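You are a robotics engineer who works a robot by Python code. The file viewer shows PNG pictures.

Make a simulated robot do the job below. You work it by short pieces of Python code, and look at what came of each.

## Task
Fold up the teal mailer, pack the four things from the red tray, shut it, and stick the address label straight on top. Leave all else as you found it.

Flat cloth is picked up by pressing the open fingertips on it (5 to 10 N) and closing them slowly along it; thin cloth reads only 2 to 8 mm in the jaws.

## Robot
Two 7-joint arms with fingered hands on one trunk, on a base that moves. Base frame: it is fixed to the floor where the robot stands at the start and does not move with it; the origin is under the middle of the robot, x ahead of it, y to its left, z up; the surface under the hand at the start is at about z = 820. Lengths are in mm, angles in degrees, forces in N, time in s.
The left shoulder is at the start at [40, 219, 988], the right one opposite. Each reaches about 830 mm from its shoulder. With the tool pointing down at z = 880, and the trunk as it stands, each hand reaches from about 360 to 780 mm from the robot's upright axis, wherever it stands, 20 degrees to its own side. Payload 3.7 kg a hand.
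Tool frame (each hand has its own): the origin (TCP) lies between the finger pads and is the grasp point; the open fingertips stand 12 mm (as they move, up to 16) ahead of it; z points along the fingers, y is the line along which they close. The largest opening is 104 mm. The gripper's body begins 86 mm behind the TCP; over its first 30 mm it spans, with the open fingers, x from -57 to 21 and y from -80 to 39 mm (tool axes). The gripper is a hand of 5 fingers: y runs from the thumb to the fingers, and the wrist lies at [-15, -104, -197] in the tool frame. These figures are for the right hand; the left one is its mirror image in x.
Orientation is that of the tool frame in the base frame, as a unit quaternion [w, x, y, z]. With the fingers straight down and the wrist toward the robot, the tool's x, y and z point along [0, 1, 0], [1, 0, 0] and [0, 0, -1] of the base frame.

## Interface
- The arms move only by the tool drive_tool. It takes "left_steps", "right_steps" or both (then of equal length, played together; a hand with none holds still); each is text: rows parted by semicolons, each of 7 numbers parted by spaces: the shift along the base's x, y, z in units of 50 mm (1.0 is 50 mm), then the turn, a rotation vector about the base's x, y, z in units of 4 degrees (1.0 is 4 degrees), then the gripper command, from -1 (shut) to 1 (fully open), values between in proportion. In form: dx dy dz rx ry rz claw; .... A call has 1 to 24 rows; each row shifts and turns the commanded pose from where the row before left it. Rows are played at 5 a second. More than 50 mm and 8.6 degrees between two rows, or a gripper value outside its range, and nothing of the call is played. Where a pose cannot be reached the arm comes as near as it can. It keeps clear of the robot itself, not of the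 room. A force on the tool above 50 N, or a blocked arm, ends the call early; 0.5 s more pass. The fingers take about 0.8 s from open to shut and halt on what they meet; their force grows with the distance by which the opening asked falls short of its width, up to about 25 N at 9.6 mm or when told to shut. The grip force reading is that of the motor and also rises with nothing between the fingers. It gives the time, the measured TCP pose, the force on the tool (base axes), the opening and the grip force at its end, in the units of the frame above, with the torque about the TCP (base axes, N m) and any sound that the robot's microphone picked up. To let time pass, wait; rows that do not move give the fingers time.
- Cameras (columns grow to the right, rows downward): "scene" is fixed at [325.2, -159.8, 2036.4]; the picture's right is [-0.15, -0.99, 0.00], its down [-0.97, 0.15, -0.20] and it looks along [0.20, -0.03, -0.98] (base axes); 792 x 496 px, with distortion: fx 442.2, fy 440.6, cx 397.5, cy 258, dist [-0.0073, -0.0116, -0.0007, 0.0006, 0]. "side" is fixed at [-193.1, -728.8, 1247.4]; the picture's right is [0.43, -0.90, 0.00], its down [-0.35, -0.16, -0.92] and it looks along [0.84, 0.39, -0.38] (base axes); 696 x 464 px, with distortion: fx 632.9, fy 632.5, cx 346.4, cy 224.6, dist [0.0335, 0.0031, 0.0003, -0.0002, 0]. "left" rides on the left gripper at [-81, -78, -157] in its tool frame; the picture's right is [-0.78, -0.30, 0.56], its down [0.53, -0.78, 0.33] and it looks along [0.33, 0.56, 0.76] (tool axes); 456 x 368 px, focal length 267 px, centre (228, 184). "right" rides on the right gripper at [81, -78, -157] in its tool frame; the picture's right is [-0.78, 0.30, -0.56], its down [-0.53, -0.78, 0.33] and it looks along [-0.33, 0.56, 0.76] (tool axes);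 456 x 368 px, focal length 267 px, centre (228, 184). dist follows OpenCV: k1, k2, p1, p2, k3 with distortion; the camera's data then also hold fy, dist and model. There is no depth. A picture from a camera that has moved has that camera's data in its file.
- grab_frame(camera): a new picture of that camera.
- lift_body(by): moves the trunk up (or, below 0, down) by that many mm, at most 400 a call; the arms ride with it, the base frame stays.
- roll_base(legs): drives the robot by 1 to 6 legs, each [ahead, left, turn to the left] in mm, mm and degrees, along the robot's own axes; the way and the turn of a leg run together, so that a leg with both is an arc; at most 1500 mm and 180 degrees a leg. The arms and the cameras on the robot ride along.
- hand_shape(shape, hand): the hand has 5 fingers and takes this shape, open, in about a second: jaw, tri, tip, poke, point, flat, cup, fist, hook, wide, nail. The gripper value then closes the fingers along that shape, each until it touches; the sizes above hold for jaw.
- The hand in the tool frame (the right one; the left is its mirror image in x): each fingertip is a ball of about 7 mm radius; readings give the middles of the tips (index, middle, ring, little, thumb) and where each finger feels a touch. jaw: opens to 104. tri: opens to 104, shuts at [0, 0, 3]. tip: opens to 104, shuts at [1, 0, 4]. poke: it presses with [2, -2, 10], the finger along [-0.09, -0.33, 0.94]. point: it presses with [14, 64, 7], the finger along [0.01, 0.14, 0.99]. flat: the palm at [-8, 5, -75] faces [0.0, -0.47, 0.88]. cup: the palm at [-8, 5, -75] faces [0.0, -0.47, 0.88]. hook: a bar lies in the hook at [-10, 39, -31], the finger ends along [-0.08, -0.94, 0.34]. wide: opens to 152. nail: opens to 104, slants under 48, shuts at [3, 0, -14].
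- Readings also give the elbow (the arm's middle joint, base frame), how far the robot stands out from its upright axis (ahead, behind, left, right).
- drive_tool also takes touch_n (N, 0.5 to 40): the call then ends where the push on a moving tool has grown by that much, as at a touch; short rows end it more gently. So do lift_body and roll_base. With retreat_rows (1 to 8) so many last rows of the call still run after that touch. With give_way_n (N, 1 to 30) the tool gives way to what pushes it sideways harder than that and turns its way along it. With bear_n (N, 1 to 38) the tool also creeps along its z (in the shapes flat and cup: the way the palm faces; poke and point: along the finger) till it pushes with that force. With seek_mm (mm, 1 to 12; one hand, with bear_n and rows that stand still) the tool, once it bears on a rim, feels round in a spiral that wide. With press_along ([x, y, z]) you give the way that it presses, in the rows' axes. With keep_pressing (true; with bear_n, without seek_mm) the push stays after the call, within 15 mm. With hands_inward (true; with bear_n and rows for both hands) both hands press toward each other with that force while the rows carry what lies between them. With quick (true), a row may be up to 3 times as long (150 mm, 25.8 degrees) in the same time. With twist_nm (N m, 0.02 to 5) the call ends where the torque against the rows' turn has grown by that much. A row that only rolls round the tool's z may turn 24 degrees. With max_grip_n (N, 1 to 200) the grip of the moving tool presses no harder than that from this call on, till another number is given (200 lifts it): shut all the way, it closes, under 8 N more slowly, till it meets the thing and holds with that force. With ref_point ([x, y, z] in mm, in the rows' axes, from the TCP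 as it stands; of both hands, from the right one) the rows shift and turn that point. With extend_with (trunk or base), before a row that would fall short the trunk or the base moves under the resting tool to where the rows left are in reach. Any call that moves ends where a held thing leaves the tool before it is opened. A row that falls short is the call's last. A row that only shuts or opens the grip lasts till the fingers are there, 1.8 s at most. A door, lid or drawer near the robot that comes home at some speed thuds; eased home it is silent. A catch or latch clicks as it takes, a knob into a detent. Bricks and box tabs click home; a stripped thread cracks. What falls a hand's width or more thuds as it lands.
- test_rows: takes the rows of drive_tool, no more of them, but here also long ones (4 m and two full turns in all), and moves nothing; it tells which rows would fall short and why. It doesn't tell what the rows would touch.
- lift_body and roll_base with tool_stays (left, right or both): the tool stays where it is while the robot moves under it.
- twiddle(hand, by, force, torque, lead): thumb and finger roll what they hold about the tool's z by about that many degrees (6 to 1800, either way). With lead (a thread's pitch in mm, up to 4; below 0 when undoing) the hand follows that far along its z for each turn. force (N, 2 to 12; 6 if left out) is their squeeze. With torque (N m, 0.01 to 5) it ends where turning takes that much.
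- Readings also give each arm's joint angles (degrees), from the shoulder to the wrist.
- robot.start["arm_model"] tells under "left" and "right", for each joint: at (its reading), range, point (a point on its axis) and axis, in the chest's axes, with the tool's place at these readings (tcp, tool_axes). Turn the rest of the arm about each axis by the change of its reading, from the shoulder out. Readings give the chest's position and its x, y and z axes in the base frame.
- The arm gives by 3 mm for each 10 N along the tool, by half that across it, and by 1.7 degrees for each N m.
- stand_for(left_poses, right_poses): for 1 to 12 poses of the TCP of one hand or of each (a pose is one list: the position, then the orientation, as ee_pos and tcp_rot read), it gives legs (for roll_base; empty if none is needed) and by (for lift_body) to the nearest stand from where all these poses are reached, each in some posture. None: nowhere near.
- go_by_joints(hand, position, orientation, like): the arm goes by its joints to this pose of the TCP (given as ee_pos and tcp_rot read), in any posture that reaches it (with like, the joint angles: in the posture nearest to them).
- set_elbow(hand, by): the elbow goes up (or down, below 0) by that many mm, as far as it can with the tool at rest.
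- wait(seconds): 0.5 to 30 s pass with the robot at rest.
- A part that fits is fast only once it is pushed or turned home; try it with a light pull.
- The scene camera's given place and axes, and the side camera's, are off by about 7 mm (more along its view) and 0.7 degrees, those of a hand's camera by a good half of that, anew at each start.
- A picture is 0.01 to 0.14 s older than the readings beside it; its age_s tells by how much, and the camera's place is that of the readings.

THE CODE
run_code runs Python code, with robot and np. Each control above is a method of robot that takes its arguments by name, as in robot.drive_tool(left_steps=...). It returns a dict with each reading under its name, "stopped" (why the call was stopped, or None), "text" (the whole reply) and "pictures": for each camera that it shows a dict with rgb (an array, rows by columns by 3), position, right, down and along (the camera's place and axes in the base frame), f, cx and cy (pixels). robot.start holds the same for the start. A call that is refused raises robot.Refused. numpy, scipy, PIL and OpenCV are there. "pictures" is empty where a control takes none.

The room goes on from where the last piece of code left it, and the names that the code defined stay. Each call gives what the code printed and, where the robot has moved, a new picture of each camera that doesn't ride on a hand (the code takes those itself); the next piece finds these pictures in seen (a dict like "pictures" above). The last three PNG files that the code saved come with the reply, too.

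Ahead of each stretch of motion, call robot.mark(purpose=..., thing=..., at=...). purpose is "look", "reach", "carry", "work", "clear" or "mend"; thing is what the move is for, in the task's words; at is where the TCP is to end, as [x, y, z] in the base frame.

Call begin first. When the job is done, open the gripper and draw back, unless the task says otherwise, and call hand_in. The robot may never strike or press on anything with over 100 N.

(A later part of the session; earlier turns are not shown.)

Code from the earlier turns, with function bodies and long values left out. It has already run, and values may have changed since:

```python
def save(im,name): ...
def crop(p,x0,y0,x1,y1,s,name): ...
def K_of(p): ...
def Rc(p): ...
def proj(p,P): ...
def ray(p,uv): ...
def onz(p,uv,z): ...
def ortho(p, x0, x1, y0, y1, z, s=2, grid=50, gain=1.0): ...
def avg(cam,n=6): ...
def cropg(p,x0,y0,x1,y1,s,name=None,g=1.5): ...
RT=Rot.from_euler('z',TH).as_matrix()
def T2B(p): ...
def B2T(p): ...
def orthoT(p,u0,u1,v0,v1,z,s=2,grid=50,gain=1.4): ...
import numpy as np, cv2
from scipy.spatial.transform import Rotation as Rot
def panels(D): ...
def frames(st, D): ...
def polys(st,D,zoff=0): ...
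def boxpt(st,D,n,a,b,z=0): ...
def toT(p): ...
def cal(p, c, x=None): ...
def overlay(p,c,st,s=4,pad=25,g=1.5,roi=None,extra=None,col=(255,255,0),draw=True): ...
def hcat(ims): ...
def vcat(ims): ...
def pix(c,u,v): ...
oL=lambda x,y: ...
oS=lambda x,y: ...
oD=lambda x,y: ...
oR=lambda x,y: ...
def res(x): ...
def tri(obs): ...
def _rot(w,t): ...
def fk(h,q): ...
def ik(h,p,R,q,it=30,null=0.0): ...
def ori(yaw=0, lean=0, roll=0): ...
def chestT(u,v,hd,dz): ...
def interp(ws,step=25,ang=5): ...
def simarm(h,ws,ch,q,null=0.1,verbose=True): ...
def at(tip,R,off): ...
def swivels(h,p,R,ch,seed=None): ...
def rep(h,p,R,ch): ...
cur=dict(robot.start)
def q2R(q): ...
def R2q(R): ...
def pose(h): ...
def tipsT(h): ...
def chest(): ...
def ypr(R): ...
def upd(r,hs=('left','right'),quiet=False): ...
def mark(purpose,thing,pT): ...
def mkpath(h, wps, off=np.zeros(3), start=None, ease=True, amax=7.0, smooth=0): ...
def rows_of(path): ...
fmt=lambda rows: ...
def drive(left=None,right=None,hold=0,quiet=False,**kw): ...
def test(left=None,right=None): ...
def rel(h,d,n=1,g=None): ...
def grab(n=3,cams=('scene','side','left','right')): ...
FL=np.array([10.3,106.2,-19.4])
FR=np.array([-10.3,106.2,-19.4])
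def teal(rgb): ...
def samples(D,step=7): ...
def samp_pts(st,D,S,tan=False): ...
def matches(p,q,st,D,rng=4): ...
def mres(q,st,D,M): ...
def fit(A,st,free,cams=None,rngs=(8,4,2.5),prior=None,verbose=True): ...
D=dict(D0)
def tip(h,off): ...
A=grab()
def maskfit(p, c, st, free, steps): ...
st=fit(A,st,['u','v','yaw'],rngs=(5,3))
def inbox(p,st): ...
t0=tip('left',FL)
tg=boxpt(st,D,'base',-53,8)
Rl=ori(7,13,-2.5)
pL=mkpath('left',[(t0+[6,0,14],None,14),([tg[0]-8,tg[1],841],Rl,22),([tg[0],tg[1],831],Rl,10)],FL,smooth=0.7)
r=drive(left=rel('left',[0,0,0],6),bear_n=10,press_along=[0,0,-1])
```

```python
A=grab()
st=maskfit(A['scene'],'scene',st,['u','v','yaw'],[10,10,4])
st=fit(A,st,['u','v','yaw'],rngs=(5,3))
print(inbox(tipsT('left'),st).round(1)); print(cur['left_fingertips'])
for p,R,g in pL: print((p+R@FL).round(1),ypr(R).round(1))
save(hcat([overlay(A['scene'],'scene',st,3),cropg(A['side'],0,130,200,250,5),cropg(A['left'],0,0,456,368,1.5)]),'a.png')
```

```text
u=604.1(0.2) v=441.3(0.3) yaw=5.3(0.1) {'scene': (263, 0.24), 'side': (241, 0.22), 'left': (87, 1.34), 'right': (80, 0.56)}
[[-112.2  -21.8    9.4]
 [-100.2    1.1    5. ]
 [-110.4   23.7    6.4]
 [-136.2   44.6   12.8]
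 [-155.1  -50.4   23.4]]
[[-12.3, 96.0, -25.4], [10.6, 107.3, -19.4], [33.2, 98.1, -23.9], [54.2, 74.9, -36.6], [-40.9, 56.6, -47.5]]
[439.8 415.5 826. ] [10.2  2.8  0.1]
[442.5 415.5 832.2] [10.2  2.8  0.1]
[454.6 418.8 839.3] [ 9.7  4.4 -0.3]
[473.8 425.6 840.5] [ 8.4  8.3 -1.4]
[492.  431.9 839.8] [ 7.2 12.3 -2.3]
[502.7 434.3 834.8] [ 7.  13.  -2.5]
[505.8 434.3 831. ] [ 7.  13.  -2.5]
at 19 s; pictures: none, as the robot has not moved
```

```python
print(r['text'])
save(hcat([cropg(A['side'],0,130,200,250,5),cropg(A['left'],0,0,456,368,1.5)]),'a.png')
```

```text
time: 19.0
left_ee_pos: [539.8, 204.1, 784.8]
left_tcp_rot: [0.103, 0.805, 0.582, 0.048]
left_contact_force: [-1.2, 0.8, 10.5]
left_mean force: [-2.31, 0.02, 7.41]
left_torque: [-0.1, -0.99, 0.0]
left_gripper_width: 0.2
left_grasp_force: 0.1
left_shape: flat
left_fingertips: [[-12.3, 96.0, -25.4], [10.6, 107.3, -19.4], [33.2, 98.1, -23.9], [54.2, 74.9, -36.6], [-40.9, 56.6, -47.5]]
left_touch: [-, [11.9, 106.5, -15.4], [33.4, 97.3, -18.7], -, -]
left_joint angles: [38.3, 43.6, -53.3, 115.8, 17.3, -69.6, 57.8]
left_elbow: [303.6, 542.4, 908.6]
right_ee_pos: [263.2, -239.4, 1214.6]
right_tcp_rot: [-0.001, 0.793, 0.61, 0.001]
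right_contact_force: [0.8, -0.3, -0.3]
right_mean force: [-0.18, -0.03, -0.04]
right_torque: [0.05, 0.0, 0.01]
right_gripper_width: 0.0
right_grasp_force: 0.0
right_shape: flat
right_fingertips: [[11.4, 93.6, -22.1], [-10.9, 106.4, -19.7], [-33.5, 97.0, -23.1], [-53.8, 74.6, -33.8], [40.1, 56.9, -47.0]]
right_joint angles: [10.6, 125.7, 28.6, 102.9, 120.5, -80.9, 27.4]
right_elbow: [-97.6, -279.1, 1285.8]
left joints allow a turn about the tool's z of: [220.0, -80.0]
trunk travel left (down, up): [-326.0, 145.0]
robot x, y, heading: [2.5, 181.9, -15.0]
stands out: [624.0, 387.0, 500.0, 551.0]
chest position: [1.7, 182.1, 1089.0]
chest axes: [[0.9667, -0.2558, 0.001], [0.2558, 0.9667, 0.001], [-0.0012, -0.0007, 1.0]]
at 19 s; pictures: a.png
```

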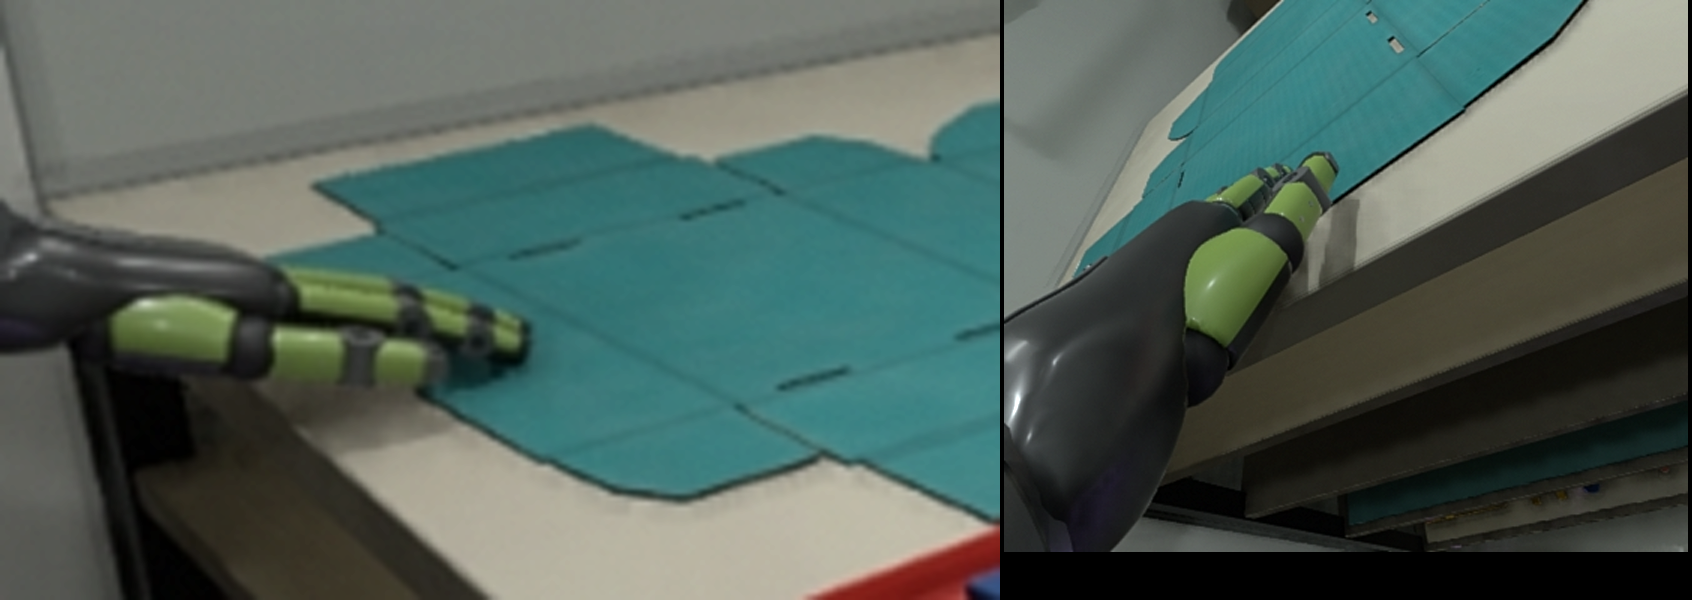

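```python
t0=tip('left',FL); p,R=pose('left')
pL=mkpath('left',[(t0+[-70,-12,0],Rot.from_euler('z',-5.5,degrees=True).as_matrix()@R,9)],FL)
mark('work','teal mailer',pL[-1][0])
r=drive(left=pL,bear_n=9,press_along=[0,0,-1])
A=grab()
st.update(u=535,v=420,yaw=0)
st=maskfit(A['scene'],'scene',st,['u','v','yaw'],[10,10,4])
st=fit(A,st,['u','v','yaw'],cams=['scene','side','right'],rngs=(5,3))
print(inbox(tipsT('left'),st).round(1))
```

```text
t=21.3  {'left_touch': [None, [11.1, 107.4, -17.1], [33.5, 97.1, -20.1], None, None], "left joints allow a turn about the tool's z of": [240.0, -80.0]}
  l p [337.2 409.  785.6] ypr [ 1.1 12.5 -2.5] F [ 3.8  0.5 10.7] w 0.2 g 0.0 elb [ -1. 649. 921.] q [31, 54, -52, 129, 17, -67, 59]
u=544.3(0.2) v=433.0(0.3) yaw=6.6(0.1) {'scene': (243, 0.2), 'side': (224, 0.23), 'right': (77, 0.23)}
[[-121.8  -19.7    9.7]
 [-107.     1.2    7. ]
 [-114.4   24.3    7.7]
 [-137.7   49.1   13.3]
 [-167.8  -43.    23.9]]
at 21 s; pictures: scene, side
```

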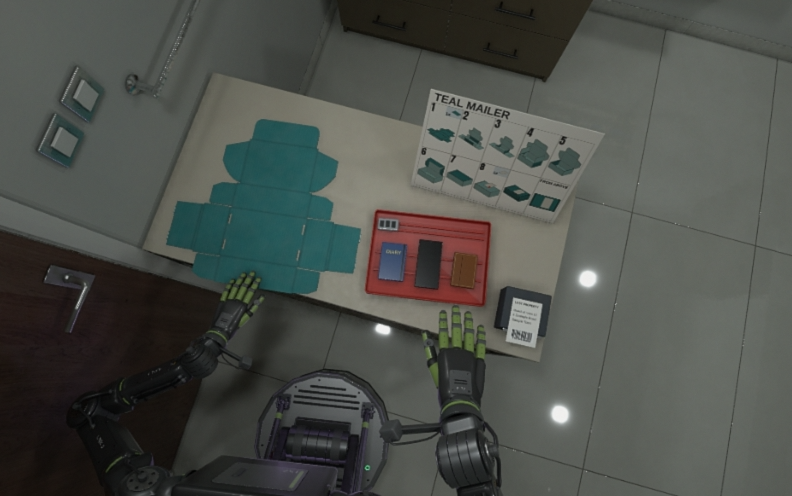

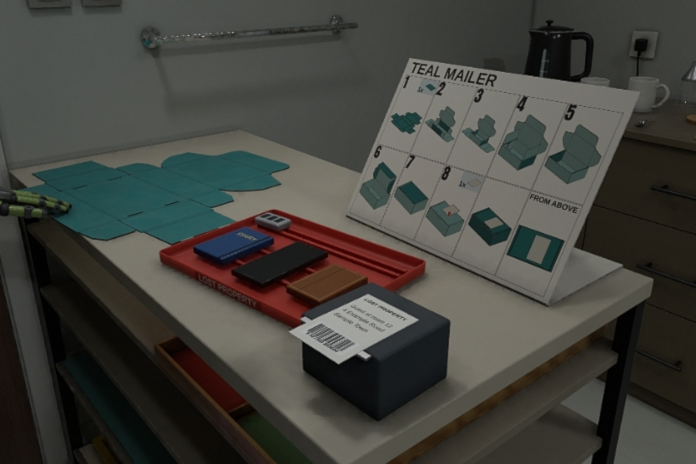

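```python
CMD={}
t0=tip('left',FL); tg=boxpt(st,D,'base',-47,-52)
Rl=ori(2,4,0)
pL=mkpath('left',[(t0+[0,0,32],None,12),([tg[0],tg[1],856],Rl,22),([tg[0],tg[1],840],Rl,10)],FL)
mark('reach','teal mailer',pL[-1][0]-[0,0,10])
drive(left=pL,hold=1)
print(tipsT('left')[1])
r=drive(left=rel('left',[0,0,0],8),bear_n=6,press_along=[0,0,-1])
print(inbox(tipsT('left'),st).round(1))
A=grab(); st=fit(A,st,['u','v','yaw'],cams=['scene','side','right'],rngs=(5,3))
```

```text
t=24.5  {'left_touch': [None, [11.2, 106.2, -15.3], None, None, None], "left joints allow a turn about the tool's z of": [210.0, -120.0]}
  l p [394.9 360.4 804.3] ypr [ 2.2  2.3 -0. ] F [1.  0.3 2. ] w 0.2 g 0.0 elb [103. 588. 913.] q [47, 35, -55, 114, 28, -85, 52]
[500.55828446 375.03255333 828.10895774]
t=26.6  {'left_mean force': [-0.42, 0.51, 4.48], 'left_touch': [None, [10.8, 106.3, -16.4], None, None, None], 'right_mean force': [-0.15, 0.0, -0.02], "left joints allow a turn about the tool's z of": [210.0, -120.0]}
  l p [395.7 360.6 801.3] ypr [ 2.1  3.3 -0. ] F [-1.9  0.7  5.7] w 0.2 g 0.0 elb [101. 589. 910.] q [46, 35, -55, 114, 27, -84, 52]
[[ -62.3  -74.6    7.5]
 [ -49.8  -52.2    6. ]
 [ -57.9  -30.1    7.8]
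 [ -79.2   -6.6   20.2]
 [-105.5  -99.9   30. ]]
u=533.7(0.2) v=431.8(0.3) yaw=6.6(0.1) {'scene': (244, 0.22), 'side': (212, 0.21), 'right': (77, 0.17)}
at 27 s; pictures: scene, side
```

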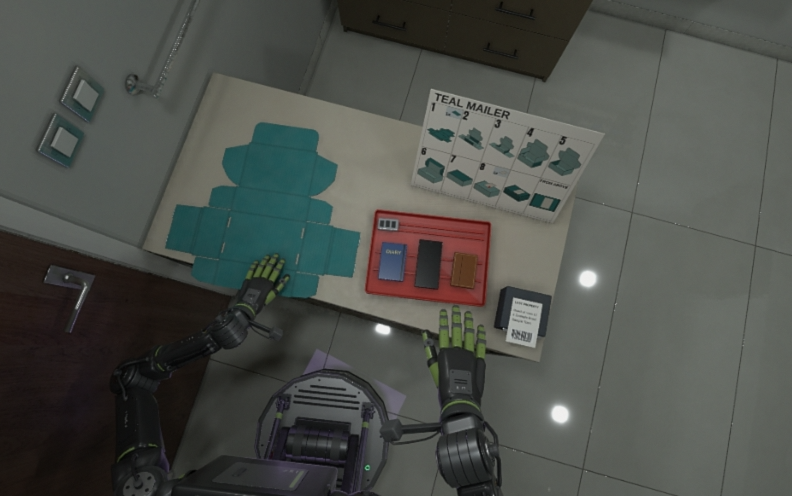

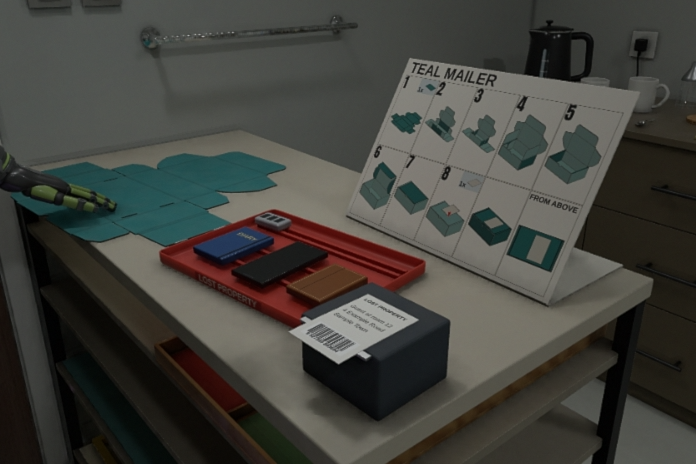

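```python
t0=tip('left',FL)
pL=mkpath('left',[(t0+[-76,-4,0],None,9)],FL)
mark('work','teal mailer',pL[-1][0])
r=drive(left=pL,bear_n=5,press_along=[0,0,-1])
A=grab()
st.update(u=465,v=428,yaw=3)
st=maskfit(A['scene'],'scene',st,['u','v','yaw'],[10,10,4])
st=fit(A,st,['u','v','yaw'],cams=['scene','side','right'],rngs=(5,3))
print(tipsT('left')[1],inbox(tipsT('left'),st).round(1))
```

```text
t=29.1  {'left_touch': [None, [10.7, 105.8, -15.2], None, None, None], "left joints allow a turn about the tool's z of": [240.0, -30.0]}
  l p [320.  356.4 802.1] ypr [ 2.1  3.3 -0. ] F [1.3 0.1 6.3] w 0.2 g 0.0 elb [ 65. 609. 902.] q [39, 41, -55, 131, 24, -90, 58]
u=499.9(0.2) v=428.1(0.3) yaw=3.8(0.1) {'scene': (208, 0.19), 'side': (202, 0.25), 'right': (75, 0.16)}
[423.58284361 371.41684577 828.34546246] [[ -89.9  -74.9    8.3]
 [ -79.9  -51.6    6.3]
 [ -87.4  -29.7    9.9]
 [-110.    -7.7   21. ]
 [-131.8 -102.2   30.8]]
at 29 s; pictures: scene, side
```

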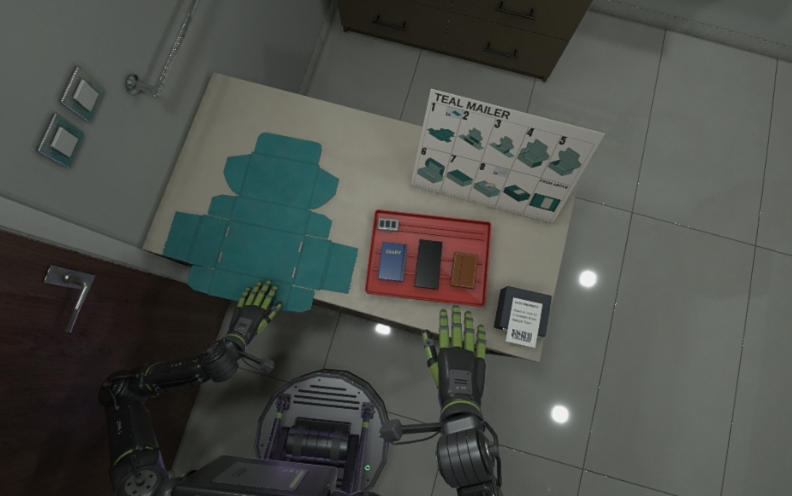

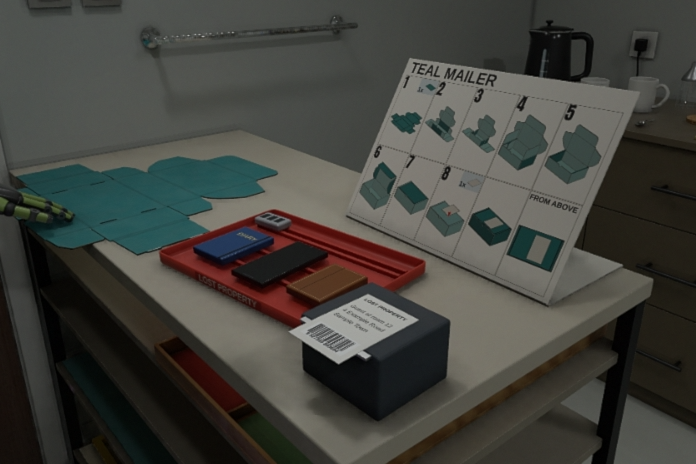

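```python
TIPS={'flat':[[10.8,93.6,-21],[-10.3,106.2,-19.4],[-33,97.3,-23.7],[-53.8,74,-33.5],[40.1,57,-46.7]],
      'jaw':[[6,59,3],[-11,59,4],[-28,60,0],[-43,57,-19],[0,-60,2]],'jaw0':[[6,7,4],[-11,7,4],[-27,8,0],[-42,10,-12],[0,-8,3]]}
MCP=np.array([[9,24,-85],[-10,30,-88],[-29,27,-89],[-47,15,-88],[12,-30,-122.]])
def handpts(h,shape='flat',g=1,tips=None):
    m=np.array([-1,1,1.]) if h=='left' else np.ones(3)
    if tips is not None: T=np.array(tips,float)*m
    elif shape=='jaw': T=np.array(TIPS['jaw0'])+(np.array(TIPS['jaw'])-TIPS['jaw0'])*(g+1)/2
    else: T=np.array(TIPS[shape],float)
    P=[];Rr=[];N=[]
    for i,nm in enumerate(['idx','mid','ring','lit','thumb']):
        for f in np.linspace(0,1,9):
            P.append(T[i]+(MCP[i]-T[i])*f); Rr.append(6.5+(3.5 if i<4 else 11)*f); N.append(nm+'%d'%(f*8))
    for i in range(4):
        for f in np.linspace(0.1,1,6):
            e=np.array([-15+(MCP[i][0]+19)*0.4,-52,-152]); P.append(MCP[i]+(e-MCP[i])*f); Rr.append(13+14*f); N.append('palm')
    P+=[[-15,-104,-197],[-15,-80,-175],[84,-84,-166],[50,-88,-172]]; Rr+=[52,42,26,12]; N+=['wrist','wrist','cam','boom']
    return np.array(P,float)*m,np.array(Rr),N
def dpoly(X,poly):
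    n=np.cross(poly[1]-poly[0],poly[-1]-poly[0])
    for k in range(2,len(poly)-1):
        n2=np.cross(poly[k]-poly[0],poly[-1]-poly[0])
        if np.linalg.norm(n2)>np.linalg.norm(n): n=n2
    n/=np.linalg.norm(n); e1=poly[1]-poly[0]; e1/=np.linalg.norm(e1); e2=np.cross(n,e1)
    c=np.c_[(poly-poly[0])@e1,(poly-poly[0])@e2].astype(np.float32); Y=X-poly[0]
    d2=np.array([max(0,-cv2.pointPolygonTest(c,(float(a),float(b)),True)) for a,b in zip(Y@e1,Y@e2)])
    return np.hypot(d2,Y@n)
UE=418.
def clear(h,p,R,st,shape='flat',g=1,thr=6,other=None,tips=None):
    P,Rr,N=handpts(h,shape,g,tips); X=p+P@R.T; out={}
    for n,poly in polys(st,D,-1).items():
        d=dpoly(X,poly)-Rr-1; i=d.argmin()
        if d[i]<thr: out[n]='%s:%.0f'%(N[i],d[i])
    d=np.hypot(np.maximum(UE-X[:,0],0),np.maximum(X[:,2]-820,0))-Rr; i=d.argmin()
    if d[i]<thr: out['table']='%s:%.0f'%(N[i],d[i])
    d=775-X[:,1]-Rr
    if d.min()<30: out['WALL']=round(d.min())
    if other is not None:
        h2='left' if h=='right' else 'right'; P2,R2,N2=handpts(h2,other[2] if len(other)>2 else 'flat',other[3] if len(other)>3 else 1); X2=other[0]+P2@other[1].T
        d=np.linalg.norm(X[:,None]-X2[None],axis=2)-Rr[:,None]-R2[None]; i,j=np.unravel_index(d.argmin(),d.shape)
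        if d[i,j]<45: out['other']='%s-%s:%.0f'%(N[i],N2[j],d[i,j])
    return out
def pushangle(h,p,R,st,k,lo=0,hi=180,shape='flat',g=1,sub=None,step=2):
    # smallest angle, coming down from hi, at which the panel rests on the hand
    P,Rr,N=handpts(h,shape,g); X=p+P@R.T
    for a in np.arange(hi,lo-1,-step):
        s=dict(st); s[k]=a; PP=polys(s,D,-1)
        for n in (sub or [k]):
            d=dpoly(X,PP[n])-Rr-1
            if d.min()<0: return a,n,N[d.argmin()]
    return None
def bx(a,b,z,st_=None):
    s=st if st_ is None else st_; return boxpt(s,D,'base',a,b,z)
def bo(yaw=0,lean=0,roll=0): return ori(yaw+st['yaw'],lean,roll)
LH=at(bx(16,35,6),bo(-5,-35),FL)
print('left hold',clear('left',*LH,dict(st,F=122)))
def arcF(th,r=55,b=-45,o=8): t=np.radians(th); return bx(-71-r*np.cos(t)-o*np.sin(t),b,-1+r*np.sin(t)-o*np.cos(t))
Rr_=bo(45,12,8)
for tp in [bx(-140,-45,-55),bx(-138,-45,-20),bx(-136,-45,0)]+[arcF(t,o=17) for t in(30,50,70,90,105,120)]:
    p,R=at(tp,Rr_,FR); pa=pushangle('right',p,R,st,'F',hi=135,sub=['F','EFr'])
    print(inbox(tp,st).round(0),pa,clear('right',p,R,dict(st,F=pa[0]+2 if pa else 0),other=LH))
ch=chest()
rep('left',*LH,ch)
for tp in(bx(-140,-45,-55),arcF(120,o=17)): rep('right',*at(tp,Rr_,FR),ch)
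```

```text
left hold {'base': 'mid0:-0', 'table': 'mid0:2'}
[[-140.  -45.  -55.]] None {}
[[-138.  -45.  -20.]] (np.int64(7), 'F', 'ring4') {'F': 'ring4:2', 'EFr': 'lit4:4'}
[[-136.  -45.    0.]] (np.int64(19), 'F', 'ring3') {'F': 'ring3:1', 'EFr': 'lit3:2'}
[[-127.  -45.   12.]] (np.int64(31), 'F', 'ring4') {'F': 'ring4:1', 'EFr': 'lit4:2'}
[[-119.  -45.   30.]] (np.int64(47), 'F', 'lit0') {'F': 'ring0:1', 'EFr': 'lit2:3'}
[[-106.  -45.   45.]] (np.int64(69), 'F', 'ring0') {'F': 'ring0:1'}
[[-88. -45.  54.]] (np.int64(89), 'F', 'ring0') {'F': 'ring0:0'}
[[-73. -45.  57.]] (np.int64(105), 'F', 'ring0') {'F': 'ring0:2'}
[[-58. -45.  55.]] (np.int64(119), 'F', 'ring0') {'F': 'ring0:1', 'other': 'mid0-thumb0:42'}
   left [415. 456. 873.] best q [ 103.   31. -112.   70.  105.  -77.   25.] m 35 elb [ 176.  580. 1144.] | lowest elb [183. 545. 982.]
   right [287. 307. 728.] best q [  64.   24. -103.  114.   13.  -52.   79.] m 30 elb [ 284. -109.  957.] | lowest elb [ 35. -16. 775.]
   right [369. 313. 838.] best q [ 79.  26. -94. 109.  41. -49.  63.] m 35 elb [ 307. -115. 1033.] | lowest elb [132.  42. 812.]
at 29 s; pictures: none, as the robot has not moved
```

```python
t0=tip('left',FL); tg=bx(16,35,6); Rl=bo(-5,-33)
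pL=mkpath('left',[(t0+[0,0,26],None,13),(tg+[-10,-5,40],bo(-5,-28),25),(tg+[0,0,14],Rl,14)],FL)
mark('reach','teal mailer',pL[-1][0]-[0,0,8])
drive(left=pL)
print(tipsT('left')[1])
r=drive(left=rel('left',[0,0,0],8),bear_n=12,press_along=[0,0,-1],keep_pressing=True)
print(inbox(tipsT('left'),st).round(1))
ch=chest(); c,Rch=ch
Rr_=bo(45,12,8); pr_,_=at(bx(-185,-70,110),Rr_,FR)
s=swivels('right',pr_,Rr_,ch); qg=min(s,key=lambda t:abs(t[1][2]-1000))[0]; print(qg.round(0))
q0=np.array(cur['right_joint angles'])
for f in np.linspace(0,1,8):
    x,Rx,P,W=fk('right',q0+(qg-q0)*f); x=Rch@x+c; Rx=Rch@Rx
    print(x.round(0),(x+Rx@FR).round(0),'elb',(Rch@P[3]+c).round(0),clear('right',x,Rx,st,thr=40,other=pose('left')))
```

```text
t=31.7  {"left joints allow a turn about the tool's z of": [70.0, -100.0]}
  l p [412.6 456.7 879.5] ypr [ -1.2 -34.5  -0.2] F [-0.1  0.4  0.1] w 0.2 g 0.1 elb [ 175.  579. 1028.] q [75, 31, -60, 73, 69, -104, 25]
[510.88330929 465.81118029 835.20468847]
t=33.8  {'left_mean force': [-2.37, 1.67, 7.48], 'left_still pressing with': 12, 'left_touch': [None, [9.4, 110.3, -16.0], None, None, None], 'right_mean force': [-0.01, -0.14, -0.02], "left joints allow a turn about the tool's z of": [70.0, -100.0]}
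  l p [412.9 456.2 869.8] ypr [ -0.7 -32.5  -0. ] F [-4.2  0.8 10.7] w 0.2 g 0.1 elb [ 169.  582. 1019.] q [73, 32, -60, 75, 68, -102, 26]
[[  7.2  14.2  15.3]
 [ 15.1  37.    7. ]
 [ 12.5  59.1  15.8]
 [  1.8  81.3  38.4]
 [-15.1 -12.7  57.5]]
[ 71.  26. -80. 137.  36. -77.  71.]
[ 339. -106. 1216.] [ 445.  -98. 1236.] elb [  27. -296. 1283.] {}
[ 360. -168. 1135.] [ 467. -180. 1148.] elb [  32. -337. 1210.] {}
[ 378. -169. 1042.] [ 485. -188. 1047.] elb [  56. -354. 1134.] {}
[ 392. -114.  962.] [ 500. -128.  962.] elb [  97. -346. 1066.] {}
[394. -20. 910.] [502. -19. 911.] elb [ 151. -315. 1015.] {}
[373.  92. 888.] [478. 113. 898.] elb [ 208. -262.  985.] {}
[322. 198. 887.] [418. 243. 911.] elb [ 260. -195.  980.] {}
[244. 279. 893.] [320. 346. 932.] elb [ 298. -118.  998.] {}
at 34 s; pictures: scene, side
```

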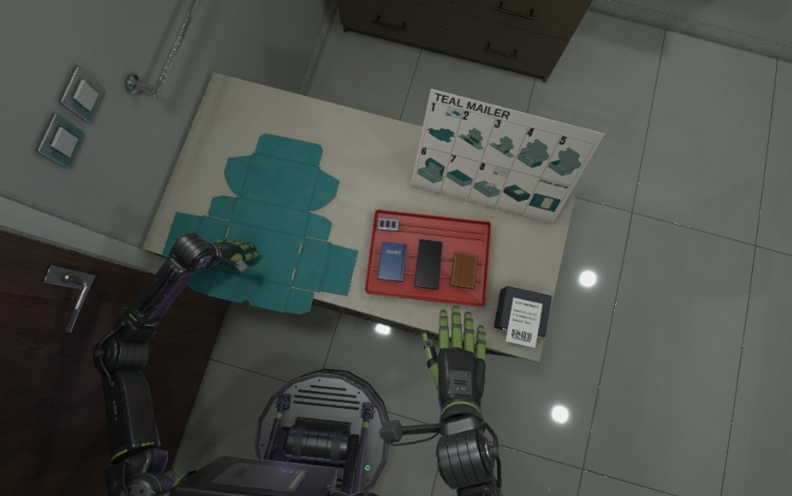

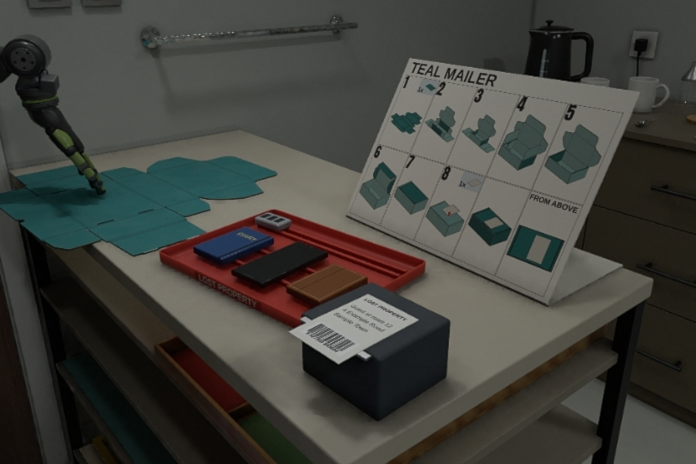

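```python
pr_,_=at(bx(-180,-80,125),Rr_,FR)
s=swivels('right',pr_,Rr_,ch); qg=min(s,key=lambda t:abs(t[1][2]-1000))[0]
mark('reach','teal mailer front wall',at(bx(-138,-45,-50),Rr_,FR)[0])
upd(robot.go_by_joints(hand='right',position=T2B(pr_).tolist(),orientation=R2q(RT@Rr_),like=qg.tolist()))
A=grab(); st=fit(A,st,['u','v','yaw'],rngs=(5,3))
pR=mkpath('right',[(bx(-185,-60,-10),Rr_,35),(bx(-168,-50,-52),Rr_,25),(bx(-138,-45,-50),Rr_,16)],FR,smooth=0.6)
test(right=pR)
for p,R,g in pR: print(inbox(p+R@FR,st).round(0),clear('right',p,R,st,thr=15,other=pose('left')))
```

```text
t=37.8  {'left_still pressing with': 12, 'left_touch': [None, [9.8, 113.0, -17.3], None, None, None]}
  l p [413.7 457.4 867.7] ypr [ -1.1 -32.3  -0. ] F [-4.2  0.1 10.2] w 0.2 g 0.2 elb [ 169.  582. 1017.] q [73, 32, -60, 75, 68, -102, 26]
  r p [250.7 270.6 907.9] ypr [48.8 12.   7.9] F [0.3 0.  0.1] w 96.0 g 0.1 elb [ 296. -126. 1002.] q [72, 28, -76, 138, 40, -78, 69]
u=496.8(0.2) v=427.7(0.3) yaw=3.1(0.1) {'scene': (202, 0.26), 'side': (152, 0.25), 'left': (46, 1.12), 'right': (101, 1.0)}
right 9 every row is in reach
right fingertips at the last pose, as now bent (base frame): [[464.0, 205.0, 777.0], [484.0, 190.0, 771.0], [485.0, 165.0, 771.0], [474.0, 134.0, 776.0], [415.0, 209.0, 795.0]]
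[[-175.  -81.  125.]] {}
[[-176.  -78.  109.]] {}
[[-179.  -73.   76.]] {}
[[-181.  -68.   43.]] {}
[[-183.  -63.    9.]] {}
[[-181.  -58.  -19.]] {}
[[-172.  -53.  -40.]] {}
[[-161.  -49.  -51.]] {}
[[-146.  -46.  -51.]] {}
[[-138.  -45.  -50.]] {'F': 'ring5:14'}
at 38 s; pictures: scene, side
```

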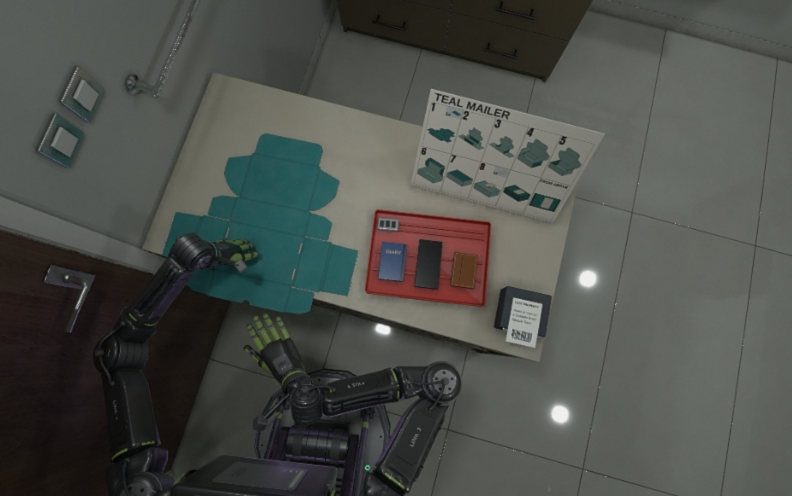

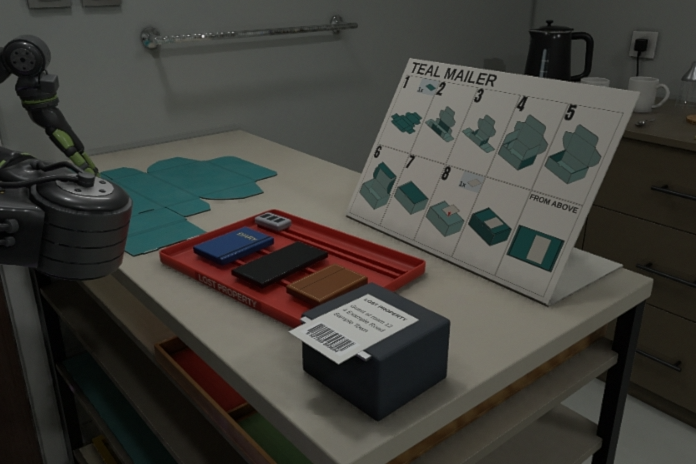

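```python
w=[(bx(-185,-60,-10),Rr_,35),(bx(-168,-50,-48),Rr_,25),(bx(-138,-45,-46),Rr_,18)]
drive(right=mkpath('right',w,FR,smooth=0.6),quiet=True)
w=[(bx(-137,-45,-10),Rr_,14)]+[(arcF(t,o=17),Rr_,12) for t in(30,50,70,90)]
mark('work','teal mailer front wall',at(w[-1][0],Rr_,FR)[0])
r=drive(right=mkpath('right',w,FR),hold=3)
A=grab(); st['F']=90
st=fit(A,st,['u','v','yaw','F','EFr','EFl'],rngs=(6,3))
def show(A,st,name='a.png',cams=('scene','side','left','right'),draw=True):
    ims=[]
    for c in cams:
        if c in('left','right'): ims.append(overlay(A[c],c,st,1.6,roi=(0,0,456,368),draw=draw))
        else: ims.append(overlay(A[c],c,st,3 if c=='scene' else 2.4,pad=15,draw=draw))
    save(vcat([hcat(ims[:2]),hcat(ims[2:])]) if len(ims)>2 else hcat(ims),name)
show(A,st)
```

```text
t=44.1  {'left_mean force': [5.18, -3.18, 11.96], 'left_still pressing with': 12, 'left_touch': [None, [11.8, 110.0, -18.9], None, None, None], 'right_mean force': [-4.67, 0.0, -3.56], 'right_touch': [None, None, [-36.9, 100.2, -30.3], [-60.0, 77.5, -43.7], None], "right joints allow a turn about the tool's z of": [120.0, -40.0]}
  r p [333.8 309.4 836. ] ypr [48.7 11.4  8.5] F [-3.3 -2.2 -4.2] w 96.0 g 0.0 elb [ 296. -117.  984.] q [68, 26, -84, 116, 36, -59, 60]
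u=506.4(0.8) v=432.5(0.6) yaw=8.2(0.3) F=85.1(1.5) EFr=-11.0(2.1) EFl=1.6(2.9) {'scene': (114, 1.21), 'side': (96, 0.89), 'left': (21, 0.8), 'right': (42, 1.32)}
at 44 s; pictures: scene, side, a.png
```

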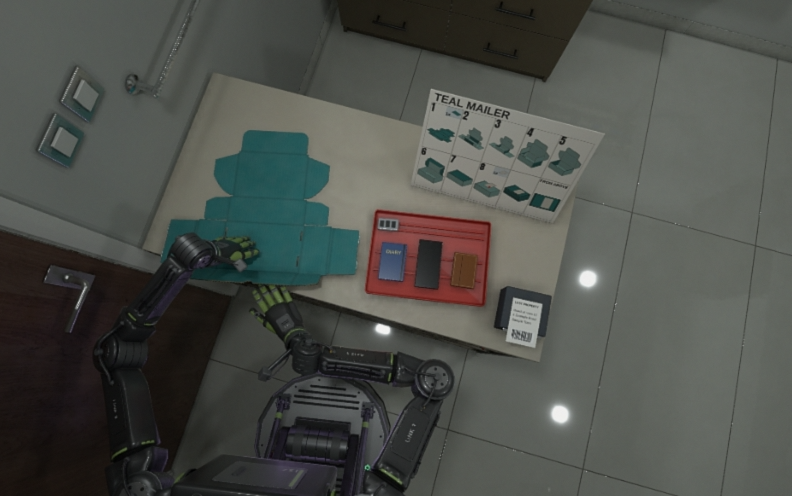

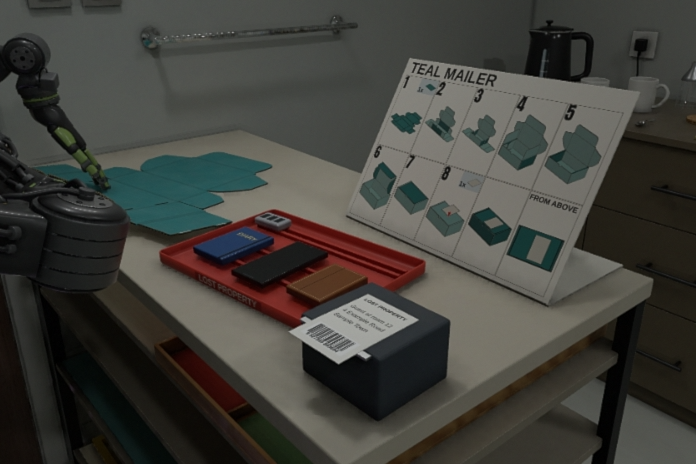

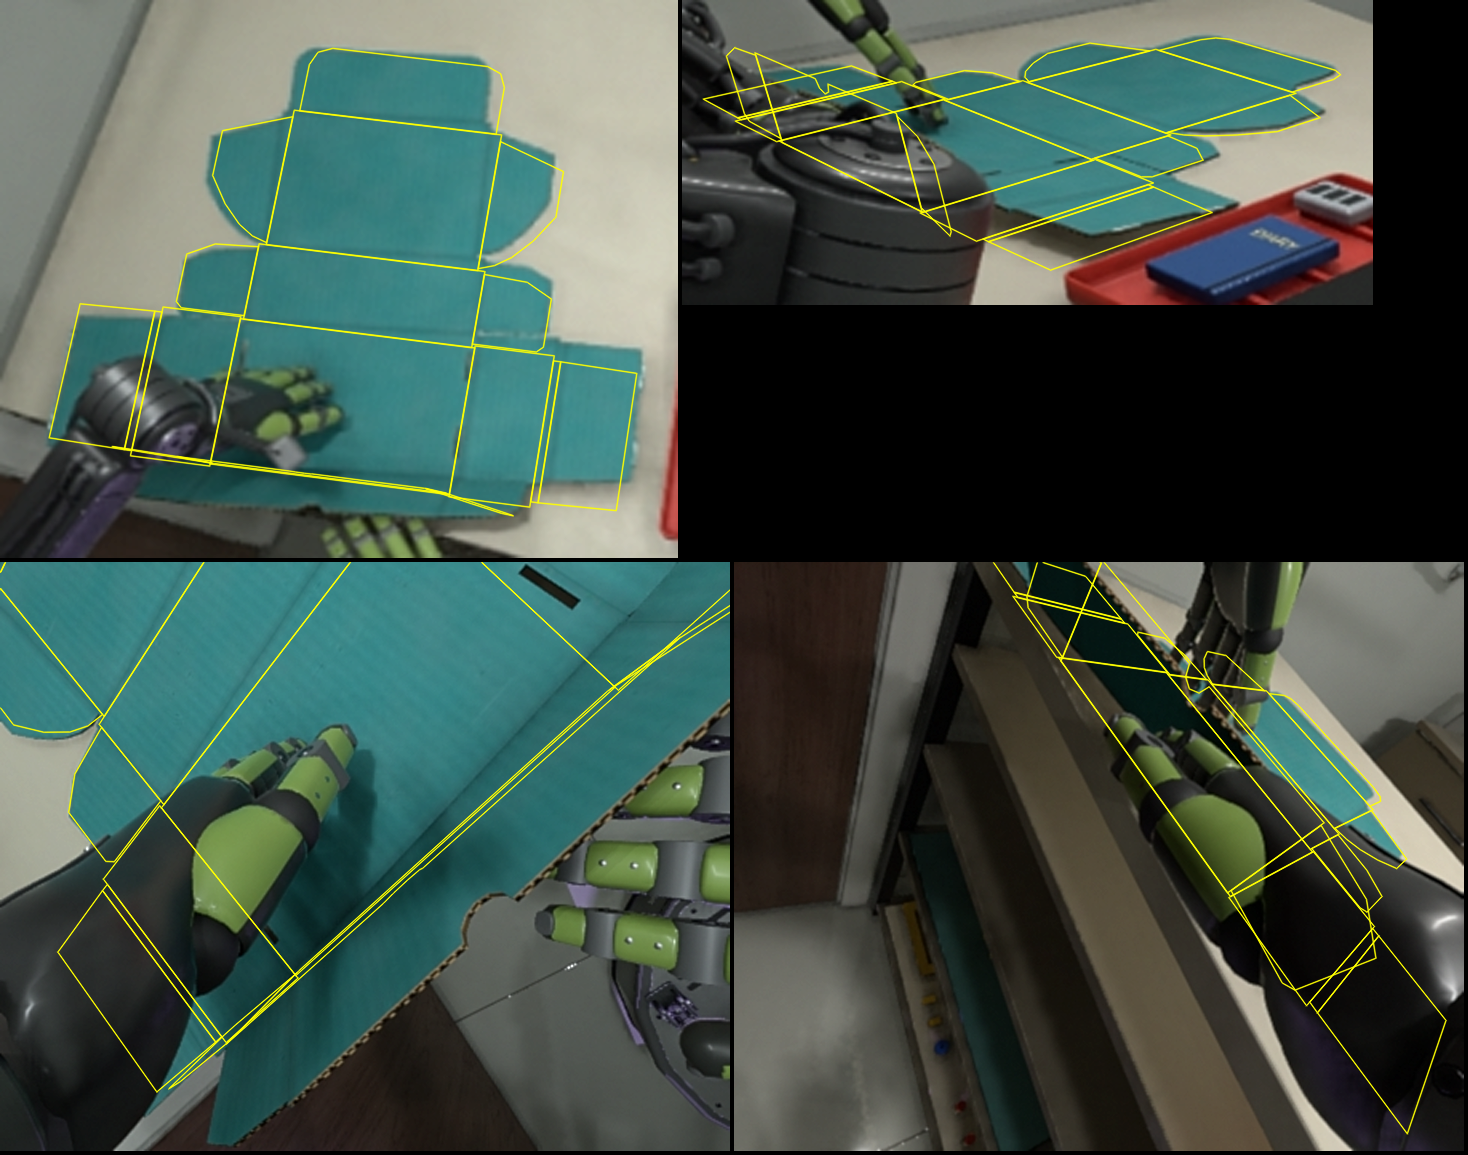

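```python
def maskfit2(A,cs,st,free,steps):
    Q={c:cal(A[c],c) for c in cs}; Tm={c:teal(A[c]['rgb'])>14 for c in cs}
    Oc={}
    for c in cs:
        f=A[c]['rgb'].astype(float); Oc[c]=((f.max(2)<62)|(f[...,1]>1.3*f[...,2]))&~Tm[c]
    wt={c:np.where(Tm[c],1.0,np.where(Oc[c],-0.05,-0.7))*(1 if c in('scene','side') else 0.05) for c in cs}
    def sc(s):
        PP=polys(s,D,-1); t=0
        for c in cs:
            m=np.zeros(Tm[c].shape,np.uint8)
            for n,v in PP.items():
                v=proj(Q[c],v)
                if (v>-5000).all() and np.abs(v).max()<2e4: cv2.fillPoly(m,[np.round(v*16).astype(np.int32)],1,cv2.LINE_8,4)
            t+=wt[c][m>0].sum()
        return t
    st=dict(st); b=sc(st); rng=np.random.default_rng(0); steps=np.array(steps,float)
    for f in(1,0.5,0.25,0.12):
        imp=True
        while imp:
            imp=False
            dirs=list(np.diag(steps))+list(rng.normal(size=(len(free),len(free)))*steps*0.6)
            for d in dirs:
                for sg in(1,-1):
                    s2=dict(st); s2.update({k:st.get(k,0)+sg*x*f for k,x in zip(free,d)}); v=sc(s2)
                    if v>b: b,st,imp=v,s2,True; break
    return st
s0=dict(u=512,v=432,z=832,yaw=13,roll=-4,pitch=1,F=55)
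st=maskfit2(A,['scene','side'],s0,['u','v','z','yaw','roll','pitch','F'],[6,6,3,3,2,2,8])
st=fit(A,st,['u','v','z','yaw','roll','pitch','F','K','Sl','Sr'],rngs=(5,3,3))
print(inbox(tipsT('left'),st).round(0),inbox(tipsT('right'),st).round(0))
show(A,st)
```

```text
u=514.4(0.3) v=426.1(0.4) z=833.9(0.6) yaw=11.9(0.1) roll=0.2(0.1) pitch=7.7(0.4) F=50.5(0.6) K=6.8(0.5) Sl=0.4(0.3) Sr=-0.3(0.5) {'scene': (226, 0.3), 'side': (148, 0.48), 'left': (45, 0.5), 'right': (57, 1.06)}
[[  2.  15.   6.]
 [ 18.  36.   2.]
 [ 14.  59.   8.]
 [  3.  83.  29.]
 [-31.  -7.  44.]] [[-140.  -17.   28.]
 [-116.  -28.   25.]
 [-110.  -52.   25.]
 [-115.  -83.   31.]
 [-191.  -24.   39.]]
at 44 s; pictures: a.png
```

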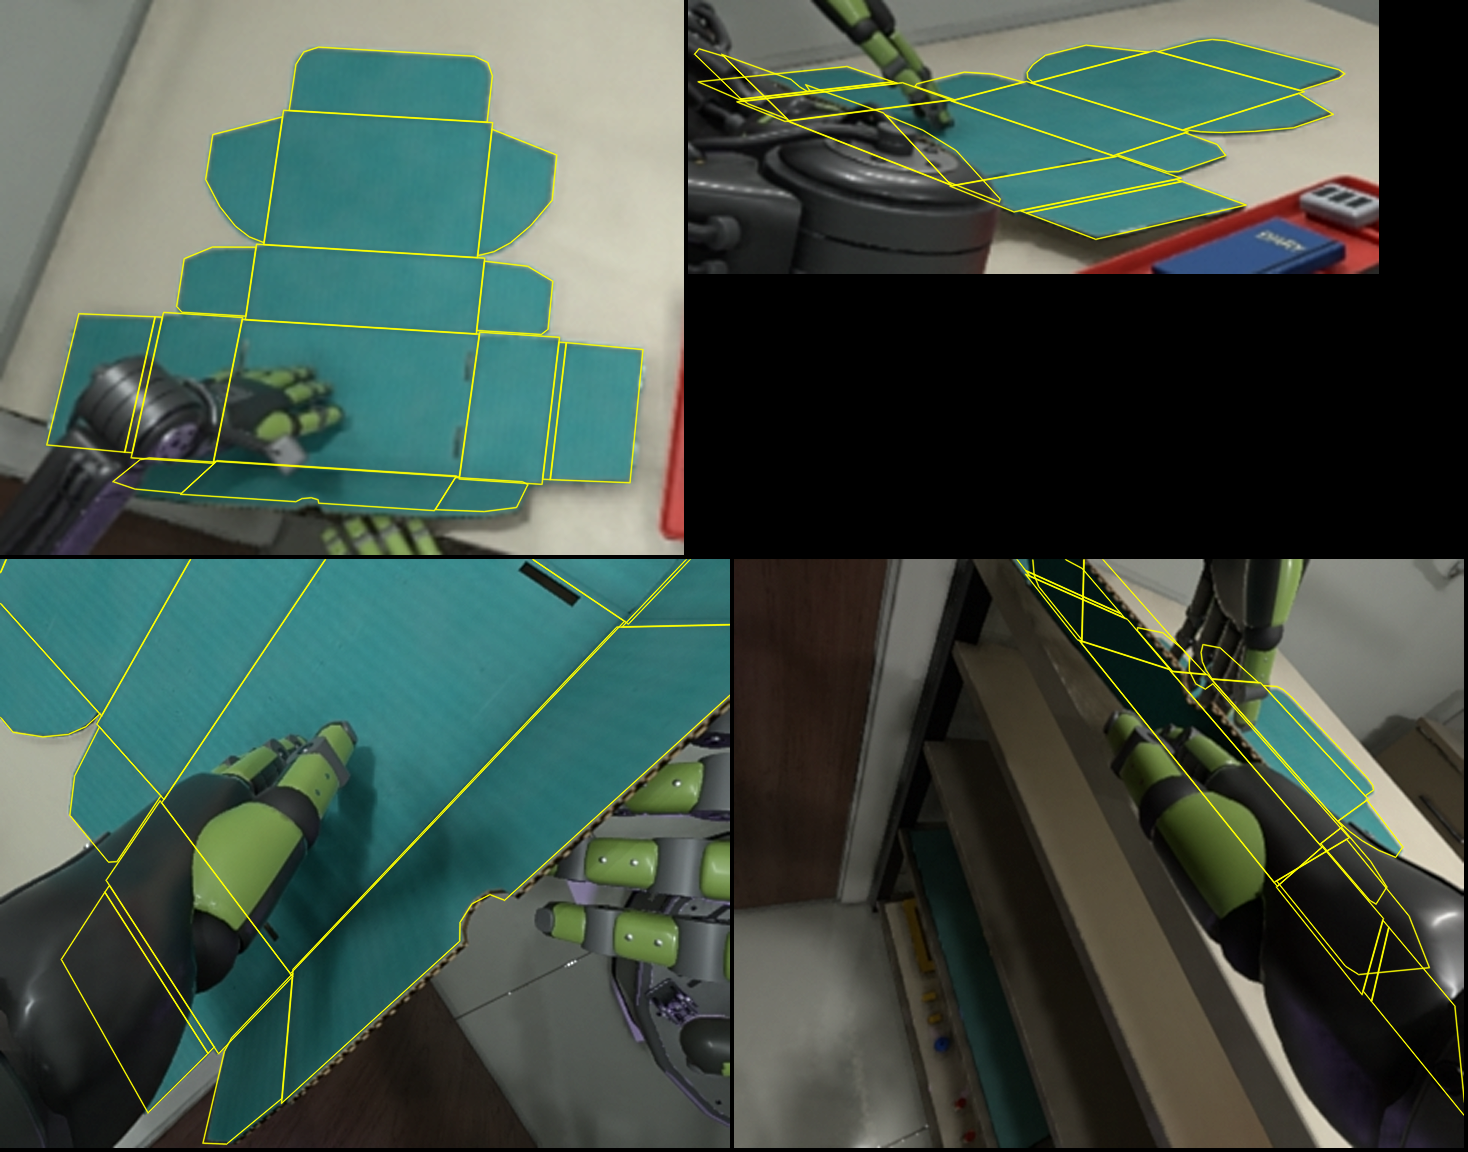

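```python
mark('work','teal mailer front wall',pose('left')[0]-[0,0,10])
r=drive(left=rel('left',[0,0,0],7),bear_n=20,press_along=[0,0,-1],keep_pressing=True)
print(B2T(cur['right_contact_force']),cur['left_fingertips'])
A=grab(); st.update(z=825,pitch=2,K=2,F=60)
st=maskfit2(A,['scene','side'],st,['u','v','yaw','F'],[5,5,2,6])
st=fit(A,st,['u','v','z','yaw','roll','pitch','F','K'],rngs=(5,3,3))
print(inbox(tipsT('left'),st).round(0),inbox(tipsT('right'),st).round(0))
```

```text
t=46.3  {'left_mean force': [6.53, -1.82, 16.49], 'left_still pressing with': 20, 'left_touch': [None, [8.4, 109.8, -15.3], None, None, None], 'right_mean force': [-3.57, 0.46, -5.02], 'right_touch': [None, None, [-37.3, 104.4, -21.1], None, None], "left joints allow a turn about the tool's z of": [70.0, -100.0]}
  l p [422.7 457.  865.7] ypr [ -0.9 -29.6   0. ] F [ 5.2  0.9 18.4] w 0.2 g 0.1 elb [ 167.  587. 1015.] q [73, 32, -59, 76, 67, -100, 26]
[-3.7957893  -1.07795342 -4.5       ] [[-12.3, 96.3, -22.7], [11.3, 105.7, -19.0], [32.9, 97.5, -24.2], [54.2, 74.9, -36.6], [-40.9, 56.6, -47.5]]
u=511.9(0.3) v=425.8(0.4) z=827.9(0.7) yaw=12.1(0.1) roll=0.2(0.1) pitch=3.2(0.5) F=59.2(0.5) K=2.6(0.6) {'scene': (226, 0.29), 'side': (153, 0.29), 'left': (46, 0.59), 'right': (66, 0.47)}
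[[  9.  16.  10.]
 [ 20.  37.   3.]
 [ 20.  59.  12.]
 [ 11.  83.  33.]
 [-22.  -7.  50.]] [[-135.  -15.   43.]
 [-112.  -25.   39.]
 [-106.  -48.   36.]
 [-109.  -80.   44.]
 [-185.  -21.   59.]]
at 46 s; pictures: scene, side
```

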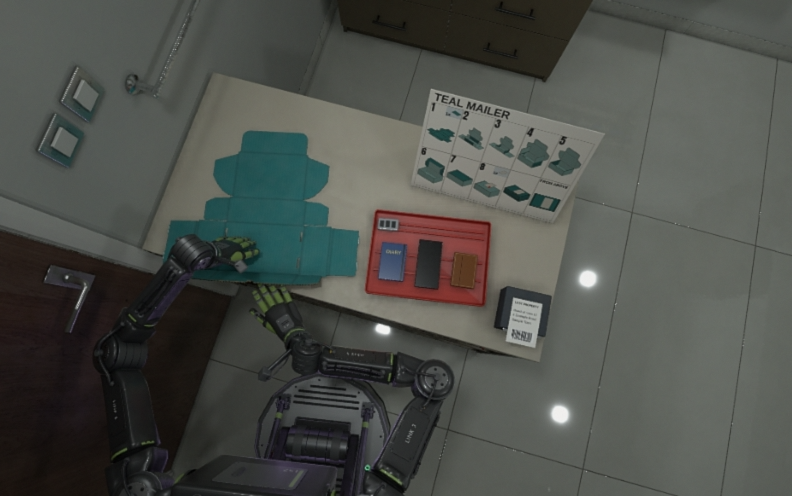

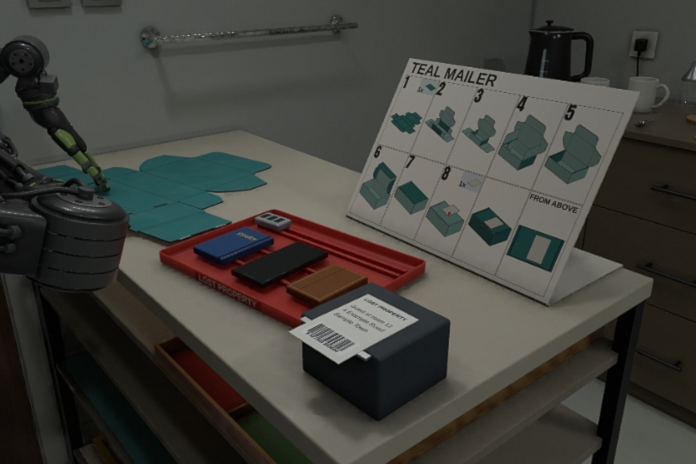

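```python
_so=dict(u=496.8,v=427.7,z=822,yaw=3.1)
CMD['right']=at(bx(-71-17,-45,54,_so),Rr_,FR)
_drive=drive
def drive(left=None,right=None,**kw):
    r=_drive(left=left,right=right,**kw)
    for h,p in(('left',left),('right',right)):
        if p is not None: CMD[h]=None if (r.get('stopped') or 'bear_n' in kw) else (p[-1][0],p[-1][1])
    return r
st_flat=dict(st,z=822,pitch=0,roll=0,K=0); st=st_flat
print(inbox(CMD['right'][0]+Rr_@FR,st))
R2=bo(36,10,6)
w=[(arcF(72,r=58,b=0,o=8),Rr_,10),(arcF(86,r=58,b=25,o=8),R2,10),(arcF(100,r=58,b=35,o=7),R2,9),(arcF(112,r=58,b=38,o=6),R2,8)]
mark('work','teal mailer front wall',at(w[-1][0],R2,FR)[0])
r=drive(right=mkpath('right',w,FR,start=CMD['right']),hold=3)
A=grab(); st['F']=108
st=maskfit2(A,['scene','side'],st,['u','v','yaw','F'],[5,5,2,6])
st=fit(A,st,['u','v','z','yaw','pitch','F','K'],rngs=(5,3,3))
print(inbox(tipsT('left'),st).round(0),inbox(tipsT('right'),st).round(0))
show(A,st)
```

```text
[[-108.30394222  -25.72825423   54.        ]]
t=49.6  {'left_mean force': [4.17, -0.44, 19.25], 'left_still pressing with': 20, 'left_touch': [None, [10.0, 111.5, -17.8], None, None, None], 'right_mean force': [-3.21, -0.4, -0.01], 'right_touch': [None, None, [-36.0, 107.4, -26.2], None, None], "right joints allow a turn about the tool's z of": [110.0, -120.0]}
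  r p [374.1 383.8 841.7] ypr [48.2 10.3  6.1] F [-2.  -2.2  0.1] w 96.0 g 0.1 elb [309. -33. 998.] q [72, 12, -83, 97, 40, -59, 55]
u=512.2(0.2) v=426.6(0.4) z=821.6(0.3) yaw=12.2(0.1) pitch=-1.2(0.2) F=127.5(1.3) K=-1.6(0.3) {'scene': (230, 0.35), 'side': (172, 0.24), 'left': (59, 0.82), 'right': (92, 0.53)}
[[  7.  15.  14.]
 [ 19.  35.   7.]
 [ 19.  59.  15.]
 [ 11.  82.  37.]
 [-20.  -8.  56.]] [[ -76.   48.   64.]
 [ -53.   36.   58.]
 [ -46.   14.   60.]
 [ -51.  -19.   66.]
 [-125.   43.   83.]]
at 50 s; pictures: scene, side, a.png
```

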